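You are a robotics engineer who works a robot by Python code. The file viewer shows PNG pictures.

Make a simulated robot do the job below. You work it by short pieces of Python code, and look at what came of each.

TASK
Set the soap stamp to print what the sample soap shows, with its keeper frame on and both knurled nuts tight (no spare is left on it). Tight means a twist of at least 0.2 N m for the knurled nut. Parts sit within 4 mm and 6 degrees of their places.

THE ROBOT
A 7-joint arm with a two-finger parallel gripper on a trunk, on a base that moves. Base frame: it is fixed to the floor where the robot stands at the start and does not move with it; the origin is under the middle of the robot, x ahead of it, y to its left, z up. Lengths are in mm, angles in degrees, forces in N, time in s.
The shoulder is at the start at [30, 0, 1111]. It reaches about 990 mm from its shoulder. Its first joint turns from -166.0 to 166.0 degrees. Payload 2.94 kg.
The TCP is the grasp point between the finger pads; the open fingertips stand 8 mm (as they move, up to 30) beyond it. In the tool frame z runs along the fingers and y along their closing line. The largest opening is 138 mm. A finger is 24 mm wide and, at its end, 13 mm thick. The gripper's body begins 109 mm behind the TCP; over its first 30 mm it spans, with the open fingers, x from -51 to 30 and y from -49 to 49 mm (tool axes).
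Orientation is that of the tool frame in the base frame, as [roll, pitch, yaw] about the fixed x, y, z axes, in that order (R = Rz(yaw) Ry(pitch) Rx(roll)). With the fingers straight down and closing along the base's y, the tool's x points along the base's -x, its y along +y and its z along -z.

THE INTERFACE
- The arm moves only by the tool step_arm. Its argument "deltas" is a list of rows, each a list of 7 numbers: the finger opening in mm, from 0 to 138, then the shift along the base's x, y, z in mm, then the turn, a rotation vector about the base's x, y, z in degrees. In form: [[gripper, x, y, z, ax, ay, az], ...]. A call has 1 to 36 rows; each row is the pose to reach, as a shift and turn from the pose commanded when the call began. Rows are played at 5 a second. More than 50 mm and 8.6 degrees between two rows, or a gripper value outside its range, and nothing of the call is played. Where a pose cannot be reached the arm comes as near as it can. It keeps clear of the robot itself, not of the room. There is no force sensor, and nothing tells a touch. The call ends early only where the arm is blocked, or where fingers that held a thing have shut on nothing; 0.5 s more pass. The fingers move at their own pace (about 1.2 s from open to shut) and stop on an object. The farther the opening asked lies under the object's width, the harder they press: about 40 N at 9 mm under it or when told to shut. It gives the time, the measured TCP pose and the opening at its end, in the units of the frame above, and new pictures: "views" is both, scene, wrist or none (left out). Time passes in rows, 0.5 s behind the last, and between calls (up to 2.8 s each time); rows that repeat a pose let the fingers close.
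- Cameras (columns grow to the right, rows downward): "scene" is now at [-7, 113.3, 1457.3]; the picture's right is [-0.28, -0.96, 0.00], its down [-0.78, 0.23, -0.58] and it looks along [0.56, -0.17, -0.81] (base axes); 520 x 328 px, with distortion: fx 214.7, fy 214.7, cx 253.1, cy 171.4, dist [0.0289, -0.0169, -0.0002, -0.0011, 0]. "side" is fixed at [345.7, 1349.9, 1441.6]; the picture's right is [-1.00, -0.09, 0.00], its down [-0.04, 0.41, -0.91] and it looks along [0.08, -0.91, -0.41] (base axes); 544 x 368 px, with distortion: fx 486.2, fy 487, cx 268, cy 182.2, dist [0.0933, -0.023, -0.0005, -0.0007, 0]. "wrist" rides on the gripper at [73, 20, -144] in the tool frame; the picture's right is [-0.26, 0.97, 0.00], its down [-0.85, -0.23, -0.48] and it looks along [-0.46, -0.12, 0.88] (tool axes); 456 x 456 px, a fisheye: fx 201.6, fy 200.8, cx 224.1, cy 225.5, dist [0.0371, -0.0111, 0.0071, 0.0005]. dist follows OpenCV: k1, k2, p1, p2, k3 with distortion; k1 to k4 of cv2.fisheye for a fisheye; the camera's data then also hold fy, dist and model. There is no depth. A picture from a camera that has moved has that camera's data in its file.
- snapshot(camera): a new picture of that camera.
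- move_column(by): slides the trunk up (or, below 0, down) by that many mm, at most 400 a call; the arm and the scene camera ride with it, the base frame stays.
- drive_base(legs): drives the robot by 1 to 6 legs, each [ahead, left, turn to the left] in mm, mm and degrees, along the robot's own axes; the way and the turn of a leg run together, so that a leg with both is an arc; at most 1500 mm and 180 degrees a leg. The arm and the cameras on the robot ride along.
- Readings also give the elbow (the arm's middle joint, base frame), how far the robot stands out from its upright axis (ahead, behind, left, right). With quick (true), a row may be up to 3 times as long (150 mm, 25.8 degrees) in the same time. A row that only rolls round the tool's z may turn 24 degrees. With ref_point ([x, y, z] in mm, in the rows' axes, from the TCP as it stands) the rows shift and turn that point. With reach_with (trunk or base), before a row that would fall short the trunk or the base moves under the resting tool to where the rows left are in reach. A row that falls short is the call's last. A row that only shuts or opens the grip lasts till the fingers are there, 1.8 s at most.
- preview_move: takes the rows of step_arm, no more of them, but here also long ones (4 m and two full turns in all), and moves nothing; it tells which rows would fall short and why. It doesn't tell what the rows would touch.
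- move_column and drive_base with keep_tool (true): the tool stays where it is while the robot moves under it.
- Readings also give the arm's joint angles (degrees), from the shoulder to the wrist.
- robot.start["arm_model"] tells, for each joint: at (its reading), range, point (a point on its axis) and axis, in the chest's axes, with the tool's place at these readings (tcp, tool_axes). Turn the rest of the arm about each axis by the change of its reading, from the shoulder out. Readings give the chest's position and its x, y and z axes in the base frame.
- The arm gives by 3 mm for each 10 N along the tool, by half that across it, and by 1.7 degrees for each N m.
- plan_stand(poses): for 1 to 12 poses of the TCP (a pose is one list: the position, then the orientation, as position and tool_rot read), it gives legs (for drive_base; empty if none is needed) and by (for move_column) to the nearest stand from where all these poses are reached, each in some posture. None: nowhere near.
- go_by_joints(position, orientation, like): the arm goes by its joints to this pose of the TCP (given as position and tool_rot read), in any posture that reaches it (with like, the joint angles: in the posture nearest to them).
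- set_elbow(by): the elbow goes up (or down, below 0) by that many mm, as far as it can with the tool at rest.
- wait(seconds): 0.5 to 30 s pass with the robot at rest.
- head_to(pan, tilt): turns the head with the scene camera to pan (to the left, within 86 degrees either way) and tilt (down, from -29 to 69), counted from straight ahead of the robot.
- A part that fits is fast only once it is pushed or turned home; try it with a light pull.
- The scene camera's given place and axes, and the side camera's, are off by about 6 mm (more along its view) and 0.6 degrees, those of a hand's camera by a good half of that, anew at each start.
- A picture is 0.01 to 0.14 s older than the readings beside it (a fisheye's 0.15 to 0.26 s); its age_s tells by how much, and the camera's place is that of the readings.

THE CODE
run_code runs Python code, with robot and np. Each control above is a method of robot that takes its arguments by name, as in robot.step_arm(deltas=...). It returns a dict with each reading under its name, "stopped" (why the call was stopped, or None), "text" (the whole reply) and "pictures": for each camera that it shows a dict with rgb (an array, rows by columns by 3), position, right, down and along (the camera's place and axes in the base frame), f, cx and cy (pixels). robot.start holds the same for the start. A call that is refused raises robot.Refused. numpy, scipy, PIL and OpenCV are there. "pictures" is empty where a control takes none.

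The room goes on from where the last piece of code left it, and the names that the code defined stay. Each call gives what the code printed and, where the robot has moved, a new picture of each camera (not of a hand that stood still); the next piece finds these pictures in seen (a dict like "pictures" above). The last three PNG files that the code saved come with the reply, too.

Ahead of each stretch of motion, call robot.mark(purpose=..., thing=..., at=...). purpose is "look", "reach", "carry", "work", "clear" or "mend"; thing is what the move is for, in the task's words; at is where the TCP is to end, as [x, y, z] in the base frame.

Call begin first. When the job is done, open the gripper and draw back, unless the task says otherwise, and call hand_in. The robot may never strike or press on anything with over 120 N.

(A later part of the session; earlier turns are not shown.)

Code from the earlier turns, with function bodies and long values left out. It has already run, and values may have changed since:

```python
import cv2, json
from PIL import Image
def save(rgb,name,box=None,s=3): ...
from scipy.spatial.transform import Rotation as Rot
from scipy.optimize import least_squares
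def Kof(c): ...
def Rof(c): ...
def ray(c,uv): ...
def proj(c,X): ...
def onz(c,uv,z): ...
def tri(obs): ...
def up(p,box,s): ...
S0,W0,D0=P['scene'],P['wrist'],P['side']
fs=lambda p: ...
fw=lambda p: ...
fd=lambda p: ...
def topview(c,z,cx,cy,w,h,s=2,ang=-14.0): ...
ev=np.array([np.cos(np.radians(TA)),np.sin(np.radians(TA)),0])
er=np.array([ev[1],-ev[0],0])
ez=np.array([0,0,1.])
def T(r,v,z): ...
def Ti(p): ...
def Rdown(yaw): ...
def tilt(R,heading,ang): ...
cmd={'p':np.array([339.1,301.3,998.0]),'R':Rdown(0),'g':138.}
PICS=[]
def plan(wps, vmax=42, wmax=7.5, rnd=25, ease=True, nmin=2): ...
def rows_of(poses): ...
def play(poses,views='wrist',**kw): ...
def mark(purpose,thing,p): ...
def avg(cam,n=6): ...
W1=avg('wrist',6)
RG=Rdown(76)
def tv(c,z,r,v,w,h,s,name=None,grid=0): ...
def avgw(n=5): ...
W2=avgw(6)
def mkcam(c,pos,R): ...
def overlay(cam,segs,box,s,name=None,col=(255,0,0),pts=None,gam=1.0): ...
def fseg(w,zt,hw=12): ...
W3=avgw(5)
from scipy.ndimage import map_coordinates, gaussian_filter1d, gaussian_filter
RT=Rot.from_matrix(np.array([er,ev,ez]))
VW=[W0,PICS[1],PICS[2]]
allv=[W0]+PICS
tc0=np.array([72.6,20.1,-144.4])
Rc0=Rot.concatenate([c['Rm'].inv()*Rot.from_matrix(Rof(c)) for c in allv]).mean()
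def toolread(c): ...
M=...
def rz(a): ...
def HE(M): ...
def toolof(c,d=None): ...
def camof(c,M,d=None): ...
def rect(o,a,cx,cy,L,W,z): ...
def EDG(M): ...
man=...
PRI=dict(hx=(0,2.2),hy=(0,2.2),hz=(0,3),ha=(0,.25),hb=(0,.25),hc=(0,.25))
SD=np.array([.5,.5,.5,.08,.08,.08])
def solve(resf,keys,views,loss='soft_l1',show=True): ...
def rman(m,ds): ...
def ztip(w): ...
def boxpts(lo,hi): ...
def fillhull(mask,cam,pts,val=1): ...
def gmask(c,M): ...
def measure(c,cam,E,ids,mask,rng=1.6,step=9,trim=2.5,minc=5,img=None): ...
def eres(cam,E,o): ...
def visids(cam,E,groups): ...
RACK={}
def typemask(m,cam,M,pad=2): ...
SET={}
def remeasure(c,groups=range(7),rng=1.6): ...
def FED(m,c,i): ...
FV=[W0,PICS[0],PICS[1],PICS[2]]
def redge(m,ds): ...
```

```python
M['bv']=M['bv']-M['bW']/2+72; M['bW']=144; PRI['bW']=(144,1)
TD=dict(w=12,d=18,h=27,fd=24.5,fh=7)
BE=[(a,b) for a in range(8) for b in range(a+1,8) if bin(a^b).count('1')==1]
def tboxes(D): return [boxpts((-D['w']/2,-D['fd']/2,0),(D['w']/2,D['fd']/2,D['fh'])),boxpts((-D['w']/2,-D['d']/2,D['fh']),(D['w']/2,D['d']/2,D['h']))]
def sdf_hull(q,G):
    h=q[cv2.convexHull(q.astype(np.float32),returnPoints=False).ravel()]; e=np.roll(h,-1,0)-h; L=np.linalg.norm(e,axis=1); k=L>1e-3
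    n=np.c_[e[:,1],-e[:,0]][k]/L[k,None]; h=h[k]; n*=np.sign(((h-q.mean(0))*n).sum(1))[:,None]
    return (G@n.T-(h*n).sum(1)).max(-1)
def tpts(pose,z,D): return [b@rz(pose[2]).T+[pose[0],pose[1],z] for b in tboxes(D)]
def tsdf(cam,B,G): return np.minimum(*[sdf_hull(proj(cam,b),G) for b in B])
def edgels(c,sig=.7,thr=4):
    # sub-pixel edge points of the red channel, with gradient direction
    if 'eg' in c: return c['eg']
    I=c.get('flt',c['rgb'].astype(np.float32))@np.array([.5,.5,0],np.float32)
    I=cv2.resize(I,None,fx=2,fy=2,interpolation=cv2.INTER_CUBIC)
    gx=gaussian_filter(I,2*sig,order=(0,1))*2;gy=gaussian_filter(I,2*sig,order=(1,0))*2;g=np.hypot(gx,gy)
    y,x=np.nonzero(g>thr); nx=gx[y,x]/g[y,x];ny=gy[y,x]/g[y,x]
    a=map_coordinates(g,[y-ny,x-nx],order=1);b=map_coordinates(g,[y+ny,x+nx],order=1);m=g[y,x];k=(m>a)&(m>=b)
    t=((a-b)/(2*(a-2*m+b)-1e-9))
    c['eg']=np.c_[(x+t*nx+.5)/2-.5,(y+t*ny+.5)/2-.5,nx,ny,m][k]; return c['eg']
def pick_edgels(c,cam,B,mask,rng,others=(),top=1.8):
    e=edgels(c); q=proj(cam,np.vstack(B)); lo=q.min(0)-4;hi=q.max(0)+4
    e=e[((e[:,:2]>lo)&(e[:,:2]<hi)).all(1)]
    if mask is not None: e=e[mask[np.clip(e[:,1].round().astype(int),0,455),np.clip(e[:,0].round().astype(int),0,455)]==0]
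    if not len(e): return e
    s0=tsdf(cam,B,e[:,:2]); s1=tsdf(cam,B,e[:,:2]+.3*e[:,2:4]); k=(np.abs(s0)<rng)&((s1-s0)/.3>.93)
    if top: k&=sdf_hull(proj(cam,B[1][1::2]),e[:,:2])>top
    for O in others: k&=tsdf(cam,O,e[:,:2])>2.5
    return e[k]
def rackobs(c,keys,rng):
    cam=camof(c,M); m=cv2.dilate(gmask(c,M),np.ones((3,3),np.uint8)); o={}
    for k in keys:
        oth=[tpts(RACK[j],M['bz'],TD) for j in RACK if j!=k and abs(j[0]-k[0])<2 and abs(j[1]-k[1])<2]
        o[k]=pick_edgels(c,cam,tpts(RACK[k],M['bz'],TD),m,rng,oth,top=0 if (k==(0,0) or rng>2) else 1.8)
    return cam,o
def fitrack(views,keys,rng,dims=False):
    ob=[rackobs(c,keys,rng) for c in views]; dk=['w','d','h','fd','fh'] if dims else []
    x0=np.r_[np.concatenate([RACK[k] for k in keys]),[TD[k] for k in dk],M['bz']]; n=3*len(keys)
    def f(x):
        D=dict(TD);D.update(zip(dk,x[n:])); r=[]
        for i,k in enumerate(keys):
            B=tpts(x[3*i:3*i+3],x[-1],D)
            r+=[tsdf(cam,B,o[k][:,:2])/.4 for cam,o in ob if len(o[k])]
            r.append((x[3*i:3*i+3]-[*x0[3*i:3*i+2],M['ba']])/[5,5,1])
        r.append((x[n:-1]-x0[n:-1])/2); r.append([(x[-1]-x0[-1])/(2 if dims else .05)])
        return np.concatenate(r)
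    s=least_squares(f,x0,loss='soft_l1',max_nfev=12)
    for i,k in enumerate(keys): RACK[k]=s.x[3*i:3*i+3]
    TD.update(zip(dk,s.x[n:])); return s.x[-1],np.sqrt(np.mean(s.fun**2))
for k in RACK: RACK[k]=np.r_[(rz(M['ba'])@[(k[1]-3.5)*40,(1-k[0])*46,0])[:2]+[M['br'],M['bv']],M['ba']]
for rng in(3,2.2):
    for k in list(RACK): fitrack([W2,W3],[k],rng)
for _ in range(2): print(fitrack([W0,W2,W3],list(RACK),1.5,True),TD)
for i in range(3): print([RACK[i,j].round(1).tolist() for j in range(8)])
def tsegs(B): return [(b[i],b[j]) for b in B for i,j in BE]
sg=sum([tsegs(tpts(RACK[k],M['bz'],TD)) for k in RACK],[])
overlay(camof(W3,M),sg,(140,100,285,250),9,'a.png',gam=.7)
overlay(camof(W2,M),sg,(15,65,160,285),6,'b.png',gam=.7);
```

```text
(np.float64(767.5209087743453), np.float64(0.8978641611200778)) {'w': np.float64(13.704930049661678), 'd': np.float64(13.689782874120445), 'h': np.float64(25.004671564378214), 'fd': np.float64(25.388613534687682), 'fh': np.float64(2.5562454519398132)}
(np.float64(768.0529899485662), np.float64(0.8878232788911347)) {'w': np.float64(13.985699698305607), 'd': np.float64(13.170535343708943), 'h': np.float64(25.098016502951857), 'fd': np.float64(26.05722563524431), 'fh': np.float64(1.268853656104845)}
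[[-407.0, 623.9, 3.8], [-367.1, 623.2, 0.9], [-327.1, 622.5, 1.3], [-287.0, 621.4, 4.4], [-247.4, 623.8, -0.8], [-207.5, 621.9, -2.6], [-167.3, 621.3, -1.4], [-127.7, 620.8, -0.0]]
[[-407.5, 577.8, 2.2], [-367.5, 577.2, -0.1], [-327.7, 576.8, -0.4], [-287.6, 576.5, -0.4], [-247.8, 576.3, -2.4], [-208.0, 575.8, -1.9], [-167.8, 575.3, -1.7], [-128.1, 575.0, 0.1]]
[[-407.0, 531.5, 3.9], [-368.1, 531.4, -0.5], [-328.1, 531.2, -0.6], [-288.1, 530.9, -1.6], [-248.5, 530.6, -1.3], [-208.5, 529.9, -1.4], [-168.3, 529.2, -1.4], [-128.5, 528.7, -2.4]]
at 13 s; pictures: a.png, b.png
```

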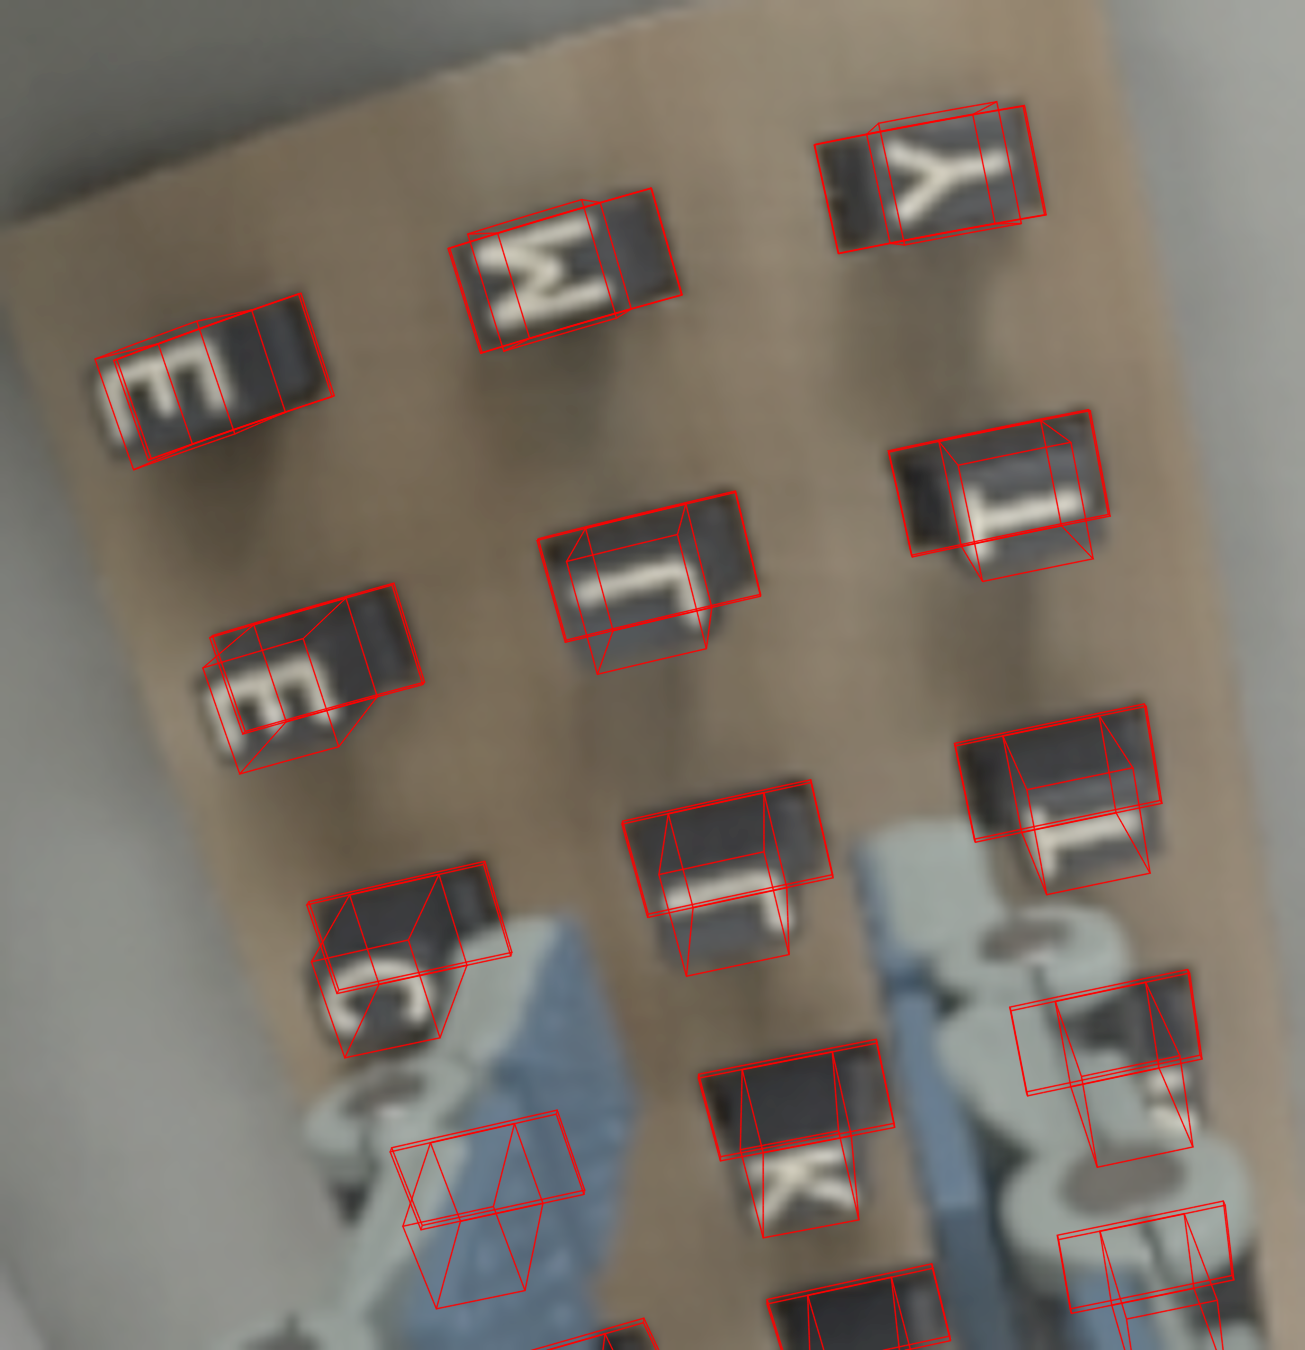

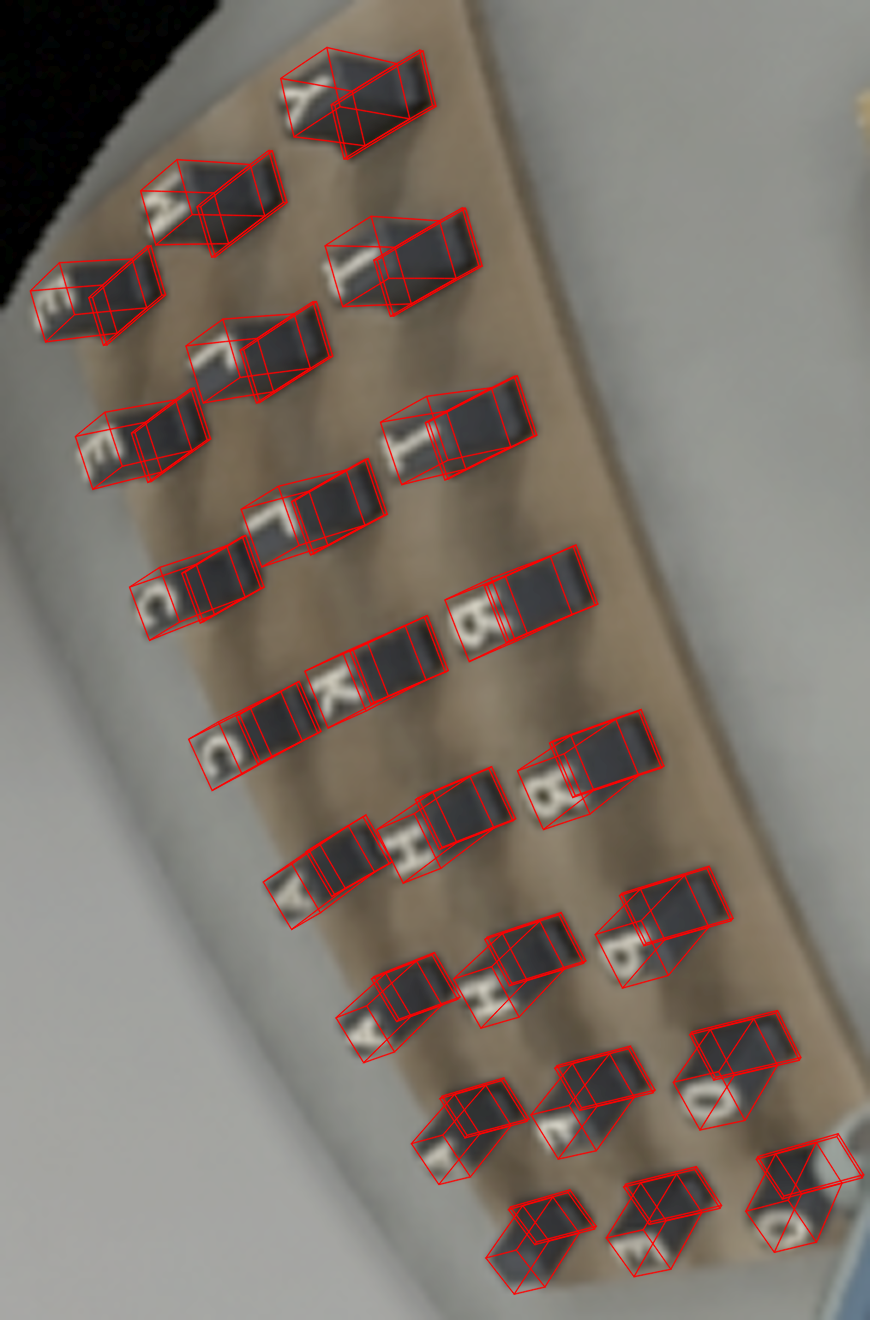

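```python
TD=dict(w=12,d=17.5,h=24,fd=24,fh=7)
GC=np.array([-267.75,576.3]);GA=-.57
for k in RACK: RACK[k]=np.r_[(rz(GA)@[(k[1]-3.5)*40,(1-k[0])*46,0])[:2]+GC,GA]
GRID={k:v.copy() for k,v in RACK.items()}
def locate(c,groups=range(7),show=True):
    for rng in(2.2,1.5):
        remeasure(c,groups,rng); E=EDG(M)
        solve(lambda m,ds:eres(camof(c,m,ds[0]),E,c['eo']),[],[c],'cauchy',False)
    p,R=toolof(c); e=p-Ti(c['cmd']['p']); ea=(R*(RT*c['cmd']['R']).inv()).as_rotvec(degrees=True)
    if show: print('seen tcp',p,'vs cmd',e,ea,'d',c['d'],'n',len(c['eo']))
    return p,R
for c in VW: locate(c)
k=(1,5); tgt=T(RACK[k][0]+8.5,RACK[k][1],810.5)
mark('reach','letter type L',tgt)
r=play(plan([(tgt+[0,0,25],RG,29),(tgt,RG,29)],vmax=18,rnd=10))
c=avgw(4); locate(c)
overlay(camof(c,M),tsegs(tpts(RACK[k],768,TD)),(170,150,290,270),8,'a.png',gam=.7);
```

```text
seen tcp [-374.84  256.77  997.82] vs cmd [-0.46  0.63 -0.18] [-0.04  0.12 -0.07] d [-0.4   0.23 -0.05  0.01  0.05 -0.01] n 75
seen tcp [-325.49  390.66  865.8 ] vs cmd [-0.49  0.66  0.8 ] [-0.14 -0.17 -0.02] d [ 0.17 -0.06  0.41 -0.   -0.04  0.02] n 99
seen tcp [-201.85  571.92  858.14] vs cmd [-1.35  1.92  2.14] [ 0.09 -0.14 -0.  ] d [ 0.32 -0.15 -0.26  0.06  0.02  0.03] n 123
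rows 5 stopped None | rvz [-199.8   575.66  811.  ] err rvz [-0.55 -0.04  0.5 ] ang [ 0.  -0.2 -0. ] w 28.8 J [-0.5, 52.6, 7.6, 82.1, -8.6, 45.8, -64.8]
pic 3
seen tcp [-199.99  576.41  811.61] vs cmd [-0.73  0.71  1.11] [ 0.12 -0.15 -0.05] d [ 0.08  0.07  0.75  0.1  -0.   -0.03] n 133
at 15 s; pictures: scene, wrist, side, a.png
```

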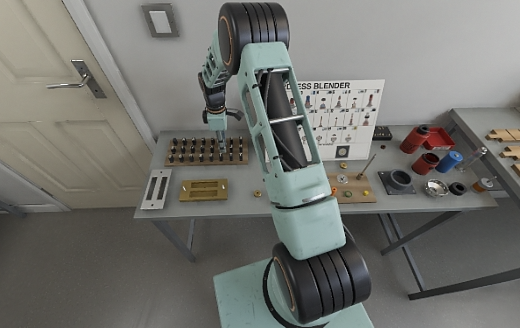

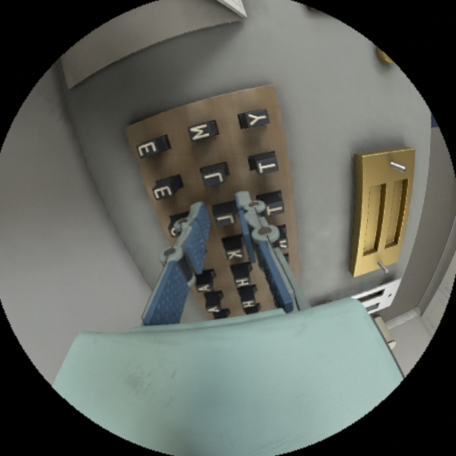

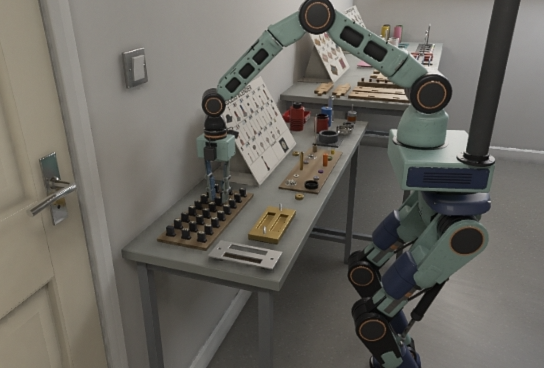

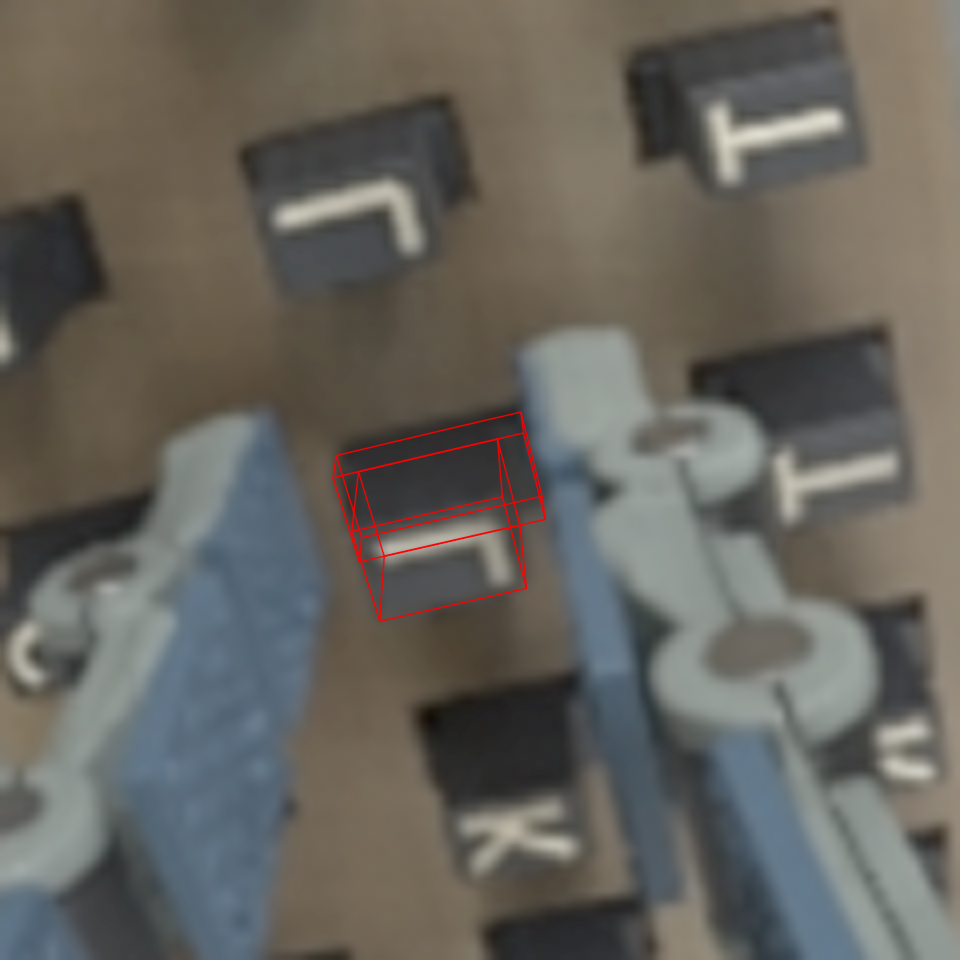

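```python
r=play([(cmd['p'],RG,12)])
c=avgw(4); locate(c)
overlay(camof(c,M),tsegs(tpts(RACK[k],768,TD)),(190,175,270,255),12,'a.png',gam=.7);
```

```text
rows 1 stopped None | rvz [-199.8   575.66  811.  ] err rvz [-0.55 -0.04  0.5 ] ang [ 0.  -0.2 -0. ] w 18.1 J [-0.5, 52.6, 7.6, 82.1, -8.6, 45.8, -64.8]
pic 4
seen tcp [-199.74  575.93  811.11] vs cmd [-0.48  0.23  0.61] [ 0.16 -0.17 -0.04] d [ 0.34 -0.42  0.2   0.14 -0.03 -0.02] n 136
at 16 s; pictures: scene, wrist, side, a.png
```

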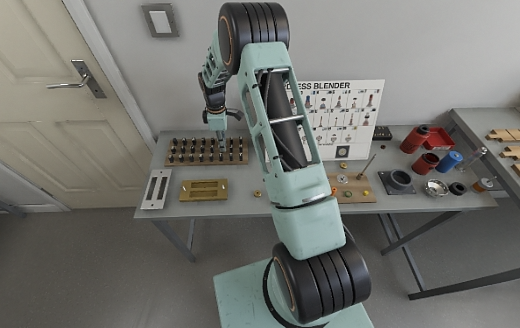

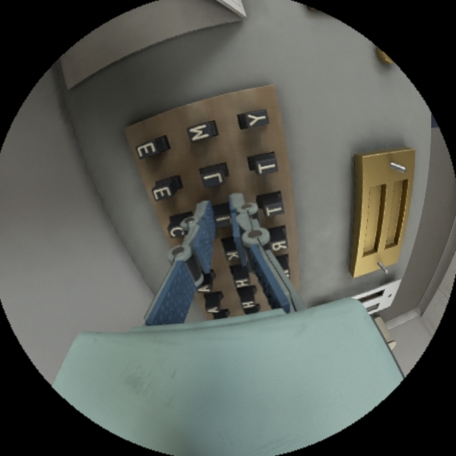

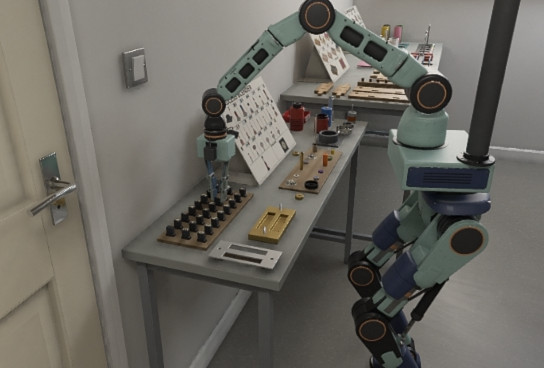

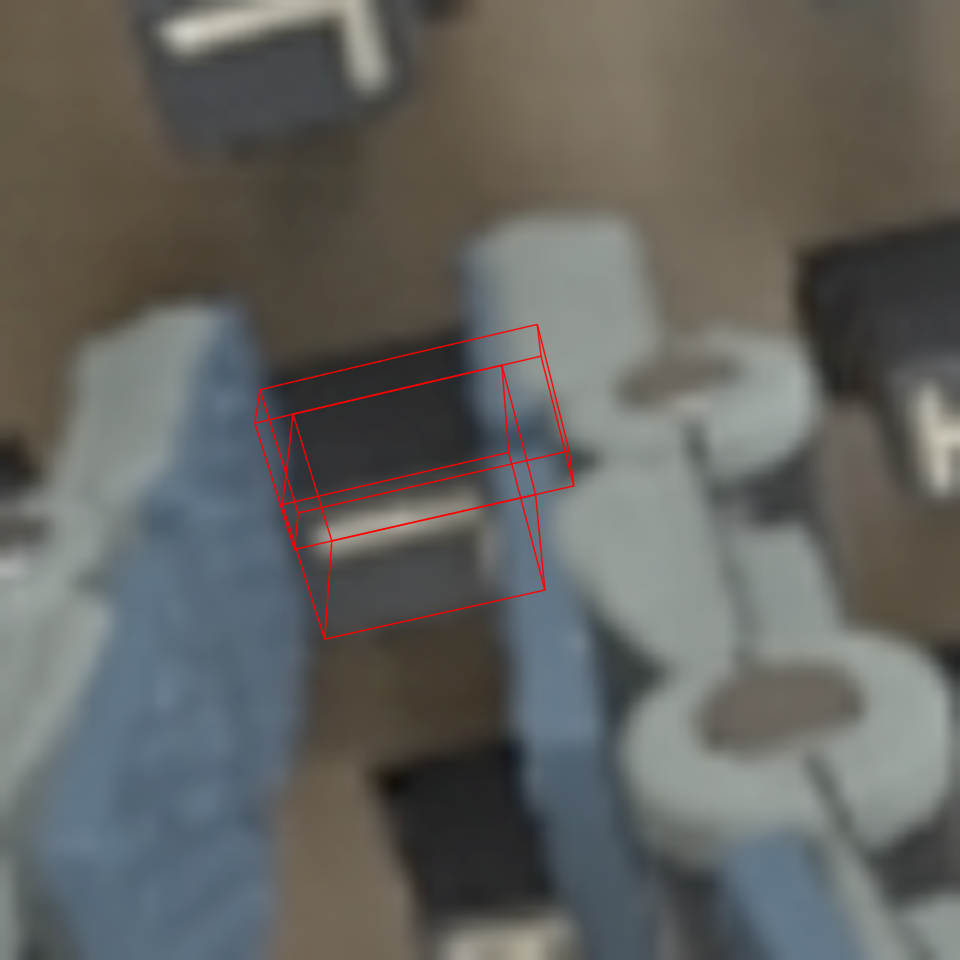

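```python
del RACK[k]
tgt=T(-295.2,402.2,823.5); p0=cmd['p'].copy()
mark('carry','letter type L',T(-298.5,402.2,810))
r=play(plan([(p0+[0,0,42],RG,12),(tgt+[0,0,22],RG,12),(tgt,RG,12)],vmax=30,rnd=16))
c=avgw(6); c['held']=1; locate(c)
def heldB(c,off=(-8.1,0,43.3)):
    p,R=toolof(c); return [p+R.apply((b*[1,-1,-1])+off) for b in tboxes(TD)]
TD['d']=18.2
overlay(camof(c,M),tsegs(heldB(c))+list(EDG(M)[:24]),(160,90,310,270),7,'a.png',gam=.8,pts=c['eo'][:,2:4]);
save(c['rgb'],'b.png',(160,90,310,270),7)
```

```text
rows 11 stopped None | rvz [-295.66  401.7   823.  ] err rvz [-0.46 -0.5  -0.5 ] ang [-0.2 -0.2 -0.1] w 18.1 J [-17.2, 39.0, 8.1, 108.0, -9.1, 33.7, -44.8]
pic 5
seen tcp [-295.75  402.05  826.97] vs cmd [-0.55 -0.15  3.47] [-0.14 -0.29 -0.02] d [-0.15 -0.53  3.19  0.1  -0.09  0.08] n 97
at 18 s; pictures: scene, wrist, side, a.png, b.png
```

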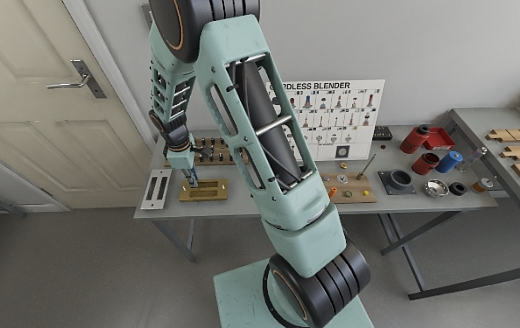

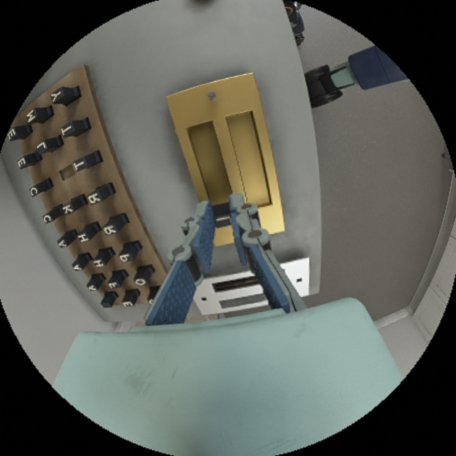

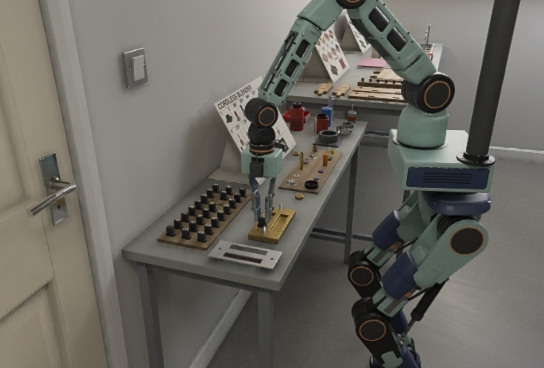

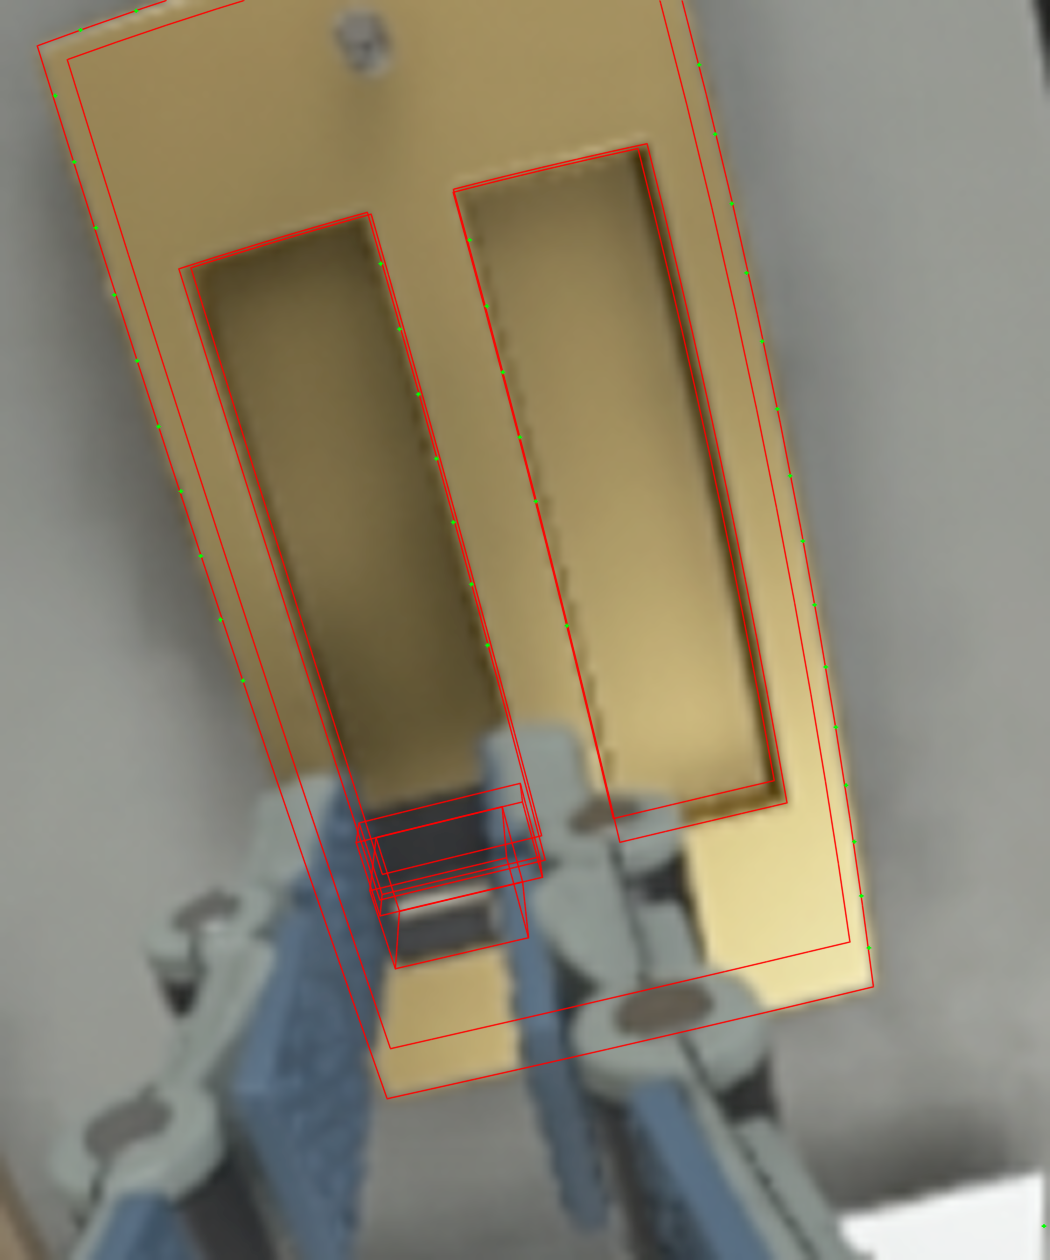

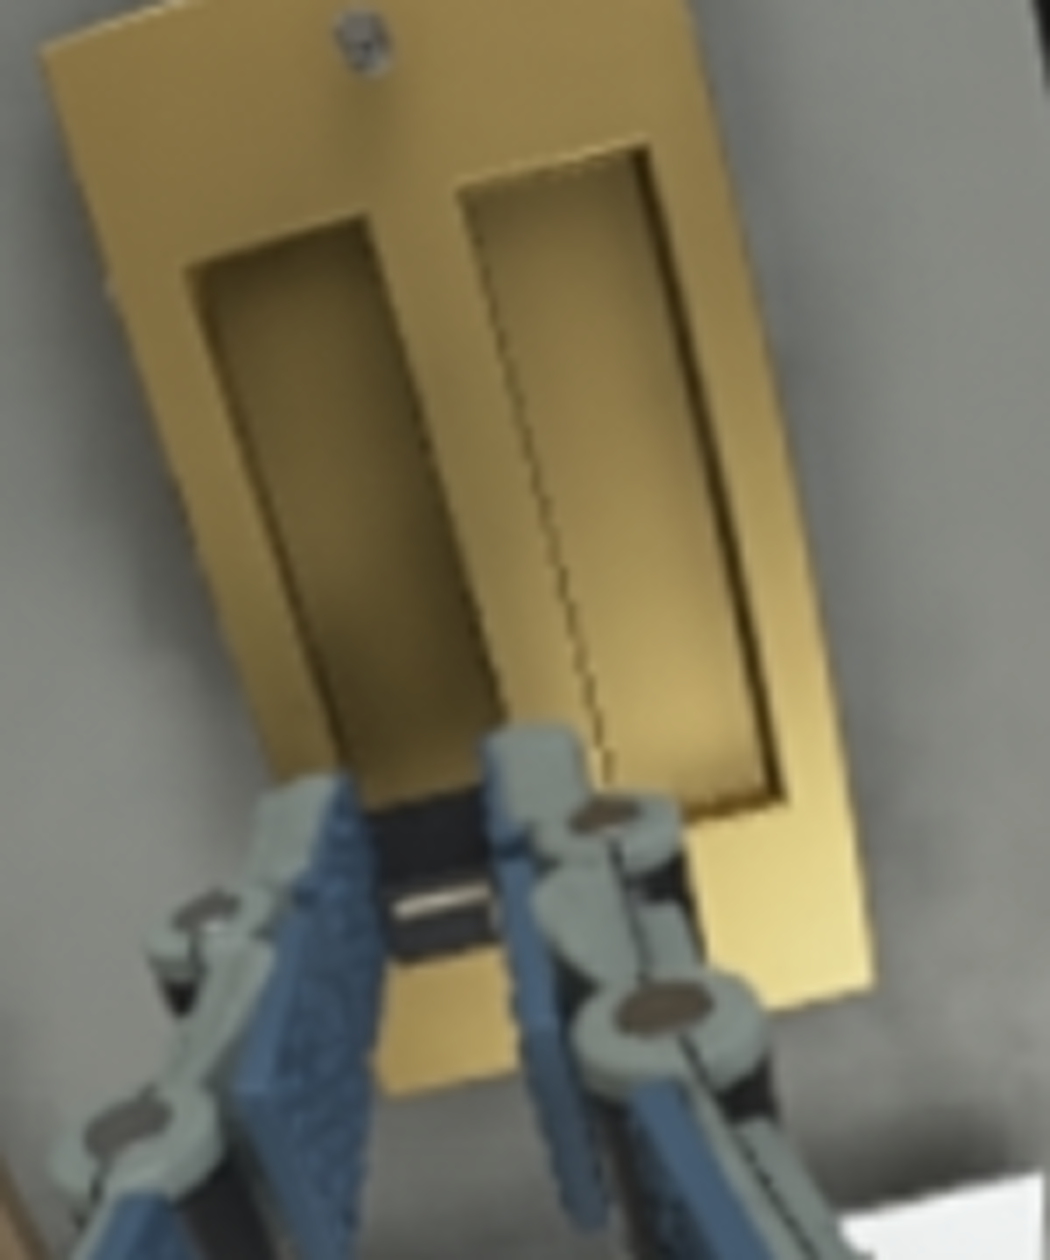

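```python
VW=[W0,PICS[1],PICS[2],PICS[3],PICS[5]]
for it in range(3):
    for c in VW: remeasure(c)
    s=solve(redge,list(M),VW,'cauchy',it==2)
c=PICS[5]
overlay(camof(c,M),EDG(M),(0,55,320,330),5,'a.png',gam=.8,pts=c['eo'][:,2:4]);
overlay(camof(c,M),[],(25,135,115,215),12,'b.png',gam=.7);
D3=avg('side',6); overlay(D3,[],(225,185,305,255),12,'c.png',gam=.7);
```

```text
rms 0.79 636 hx=-0.33(0.32) hy=1.64(0.27) hz=-0.22(0.61) ha=-0.08(0.07) hb=-0.02(0.07) hc=-0.26(0.08) sr=-264.66(0.33) sv=383.77(0.29) sa=-0.04(0.09) sz=774.85(0.69) sL=170.15(0.32) sW=82.92(0.16) cL=98.07(0.29) cW=26.18(0.11) cP=38.14(0.11) cD=9.43(0.12) tz=758.41(0.72) br=-266.99(0.49) bv=576.31(0.44) ba=-0.61(0.09) bz=767.17(0.72) bL=335.20(0.81) bW=143.78(0.62) kr=-436.68(0.46) kv=398.48(0.42) ka=89.16(0.14) kz=773.52(0.74) kL=168.89(0.52) kW=76.24(0.27) wL=98.66(0.52) wW=18.70(0.21) wP=37.72(0.17) fw=23.10(0.23) w0=137.85(0.42) z0=7.96(0.35) p0=0.17(0.26) w1=81.44(0.32) z1=26.32(0.68) p1=0.50(0.25) w2=40.25(0.22) z2=29.72(0.56) p2=0.29(0.25) w3=29.02(0.29) z3=30.13(0.50) p3=0.25(0.27)
  d [-0.46  0.12 -0.24 -0.01  0.07 -0.03]
  d [ 0.21  0.09 -0.8  -0.08  0.01 -0.05]
  d [ 0.23 -0.01 -0.93  0.06 -0.    0.08]
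  d [ 0.08  0.23 -0.04  0.1   0.01  0.02]
  d [-0.07 -0.43  2.   -0.   -0.02  0.04]
at 18 s; pictures: a.png, b.png, c.png
```

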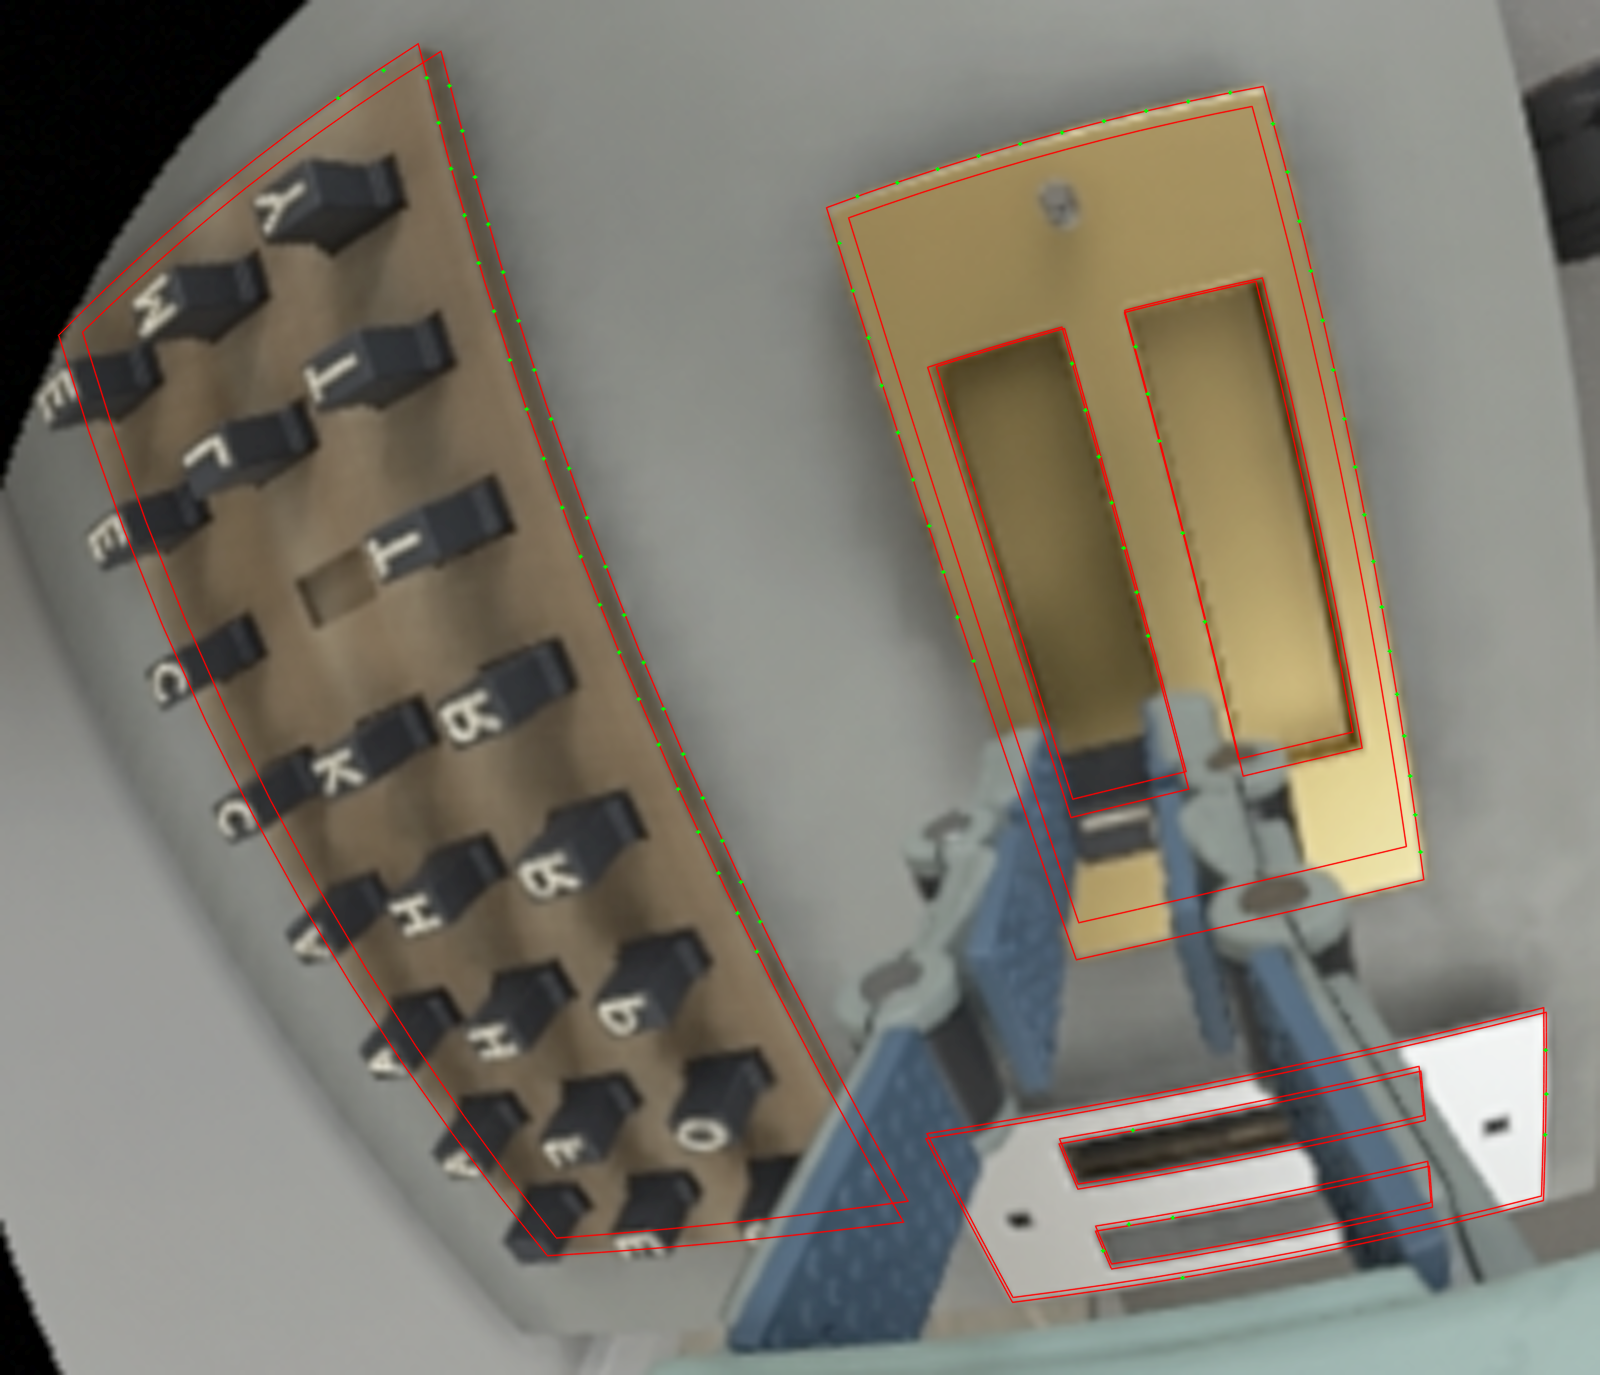

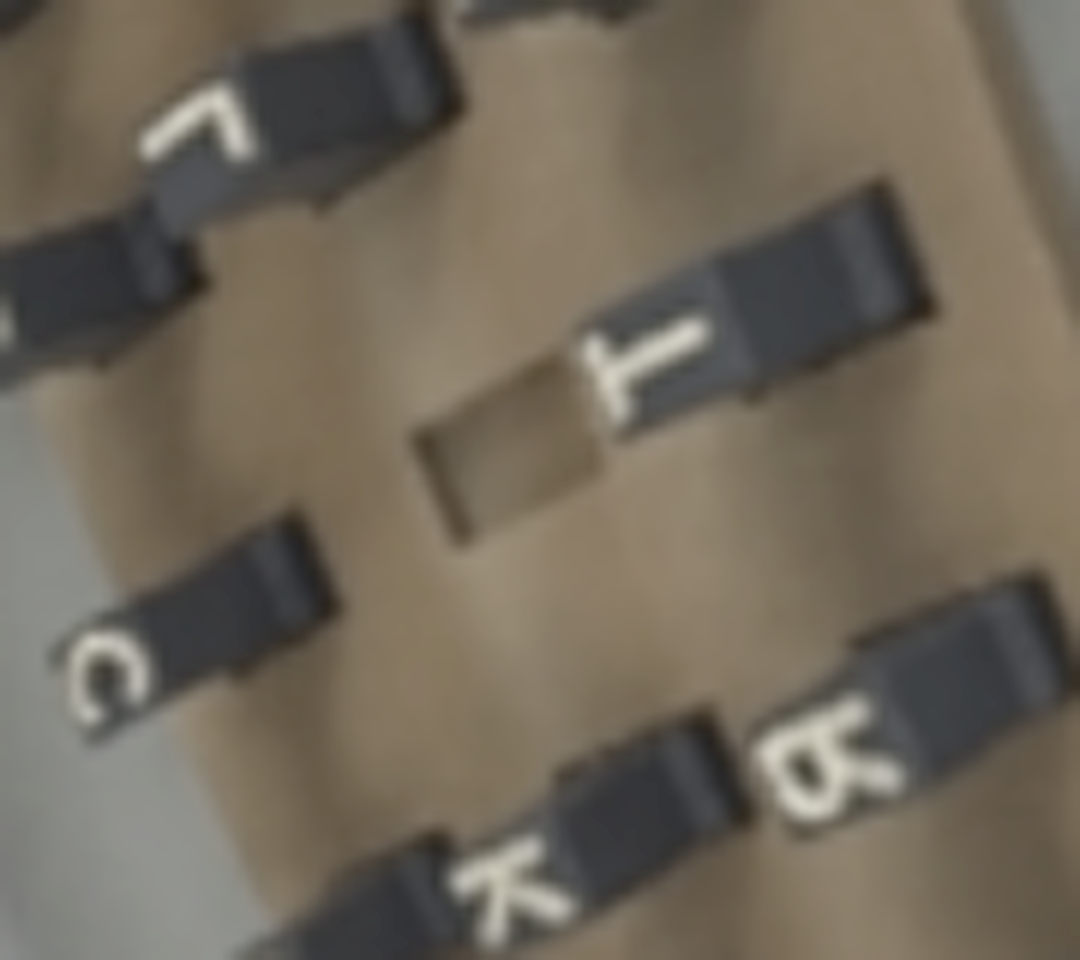

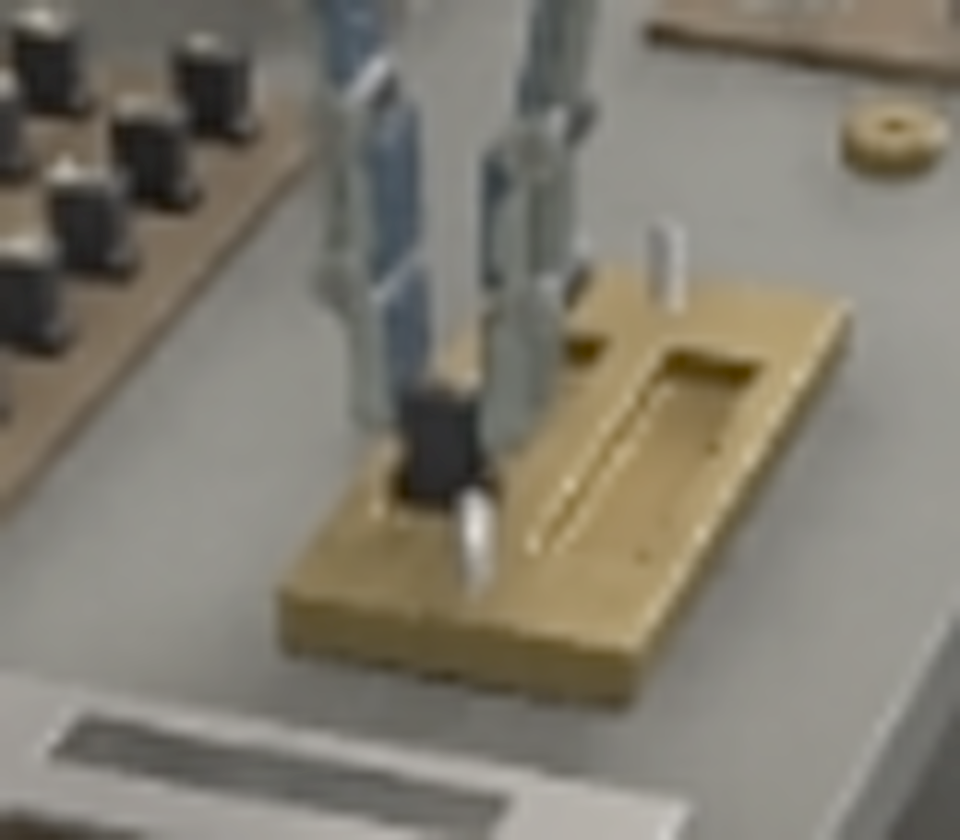

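```python
r=play([(T(-295.5,403.0,823.2),RG,12),(T(-296,403.0,820.5),RG,12),(T(-296.5,403.0,817.5),RG,12),(T(-297,403.0,815.5),RG,12)])
c=avgw(6); c['held']=1; locate(c)
TD.update(h=29,fh=8)
overlay(camof(c,M),tsegs(heldB(c,(-7.8,0,48)))+list(EDG(M)[:24]),(180,150,290,260),9,'a.png',gam=.8,pts=c['eo'][:,2:4]);
```

```text
rows 4 stopped None | rvz [-298.55  402.53  814.7 ] err rvz [-1.55 -0.47 -0.8 ] ang [-0.2 -0.2 -0.1] w 18.1 J [-17.5, 40.3, 7.9, 107.5, -9.3, 33.0, -44.5]
pic 6
seen tcp [-297.97  402.83  815.64] vs cmd [-0.97 -0.17  0.14] [-0.25 -0.2  -0.07] d [ 0.14  0.04  0.48  0.03 -0.05  0.04] n 101
at 19 s; pictures: scene, wrist, side, a.png
```

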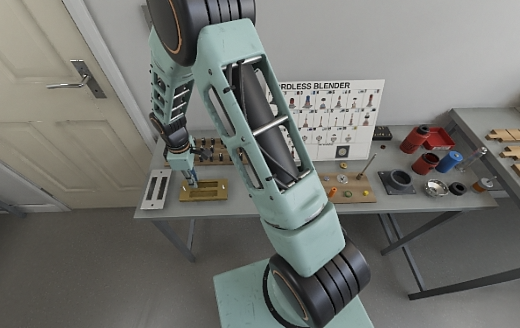

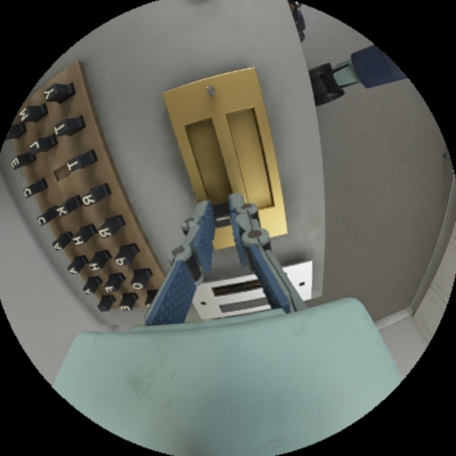

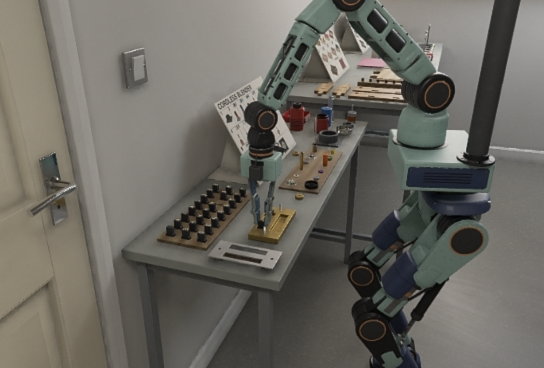

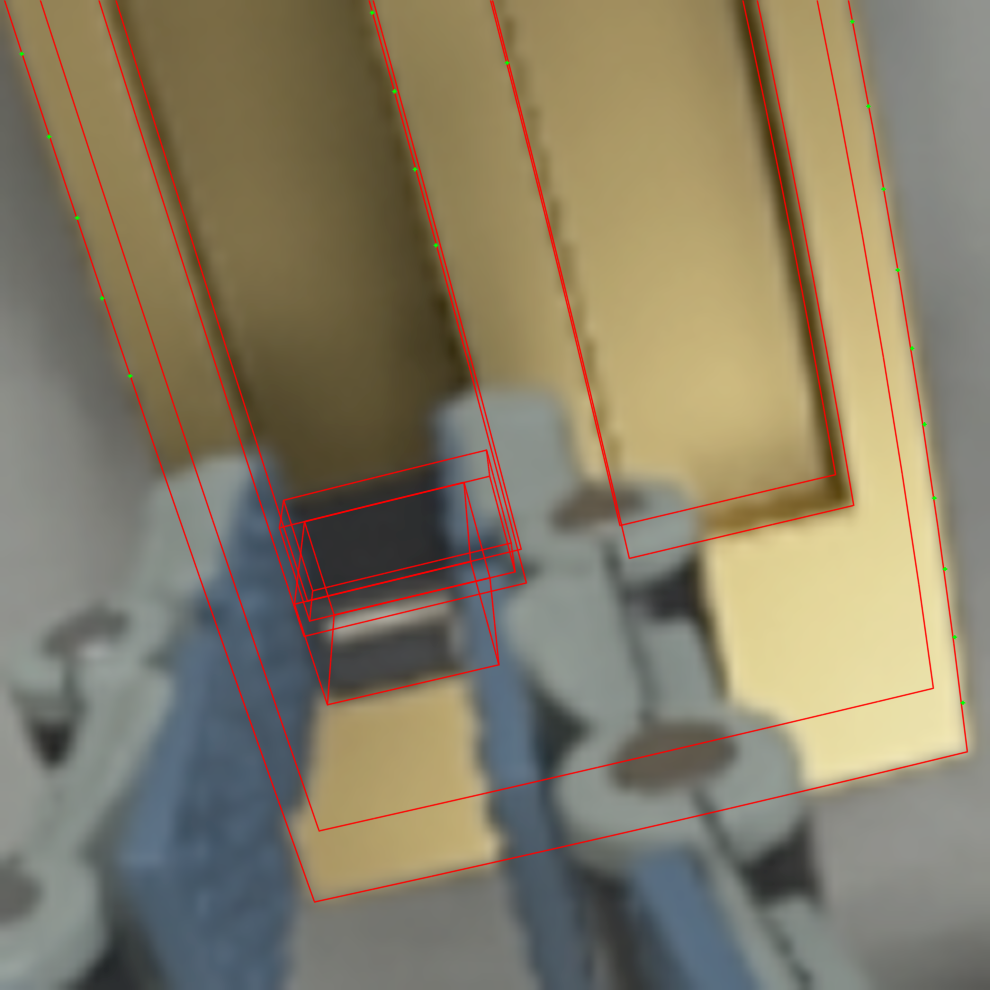

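```python
r=play([(T(-298.3,403.0,815.3),RG,12),(T(-299.0,403.0,814.8),RG,12),(T(-299.0,403.0,813.2),RG,12)])
c=avgw(6); c['held']=1; locate(c)
def inhand(c,name=None):
    cam=mkcam(c,*HE(M)); X,Y=np.meshgrid(np.arange(-22,16,.1),np.arange(-14,14,.1))
    q=proj(cam,np.stack([X,Y,np.full_like(X,19)],-1)).astype(np.float32)
    a=cv2.remap(c['flt'],q[...,0],q[...,1],cv2.INTER_CUBIC)
    return (255*np.clip(a/255,0,1)**.65).astype(np.uint8)
Image.fromarray(np.vstack([inhand(PICS[i]) for i in(4,5,6,7)])).save('a.png')
```

```text
rows 3 stopped None | rvz [-300.3   402.92  814.1 ] err rvz [-1.3  -0.08  0.9 ] ang [-0.2 -0.2 -0.1] w 18.1 J [-17.8, 40.6, 7.9, 107.2, -9.3, 33.0, -44.3]
pic 7
seen tcp [-299.19  403.04  814.67] vs cmd [-0.19  0.04  1.47] [-0.29 -0.19 -0.05] d [ 1.33  0.12  0.65  0.02 -0.08  0.03] n 101
at 20 s; pictures: scene, wrist, side, a.png
```

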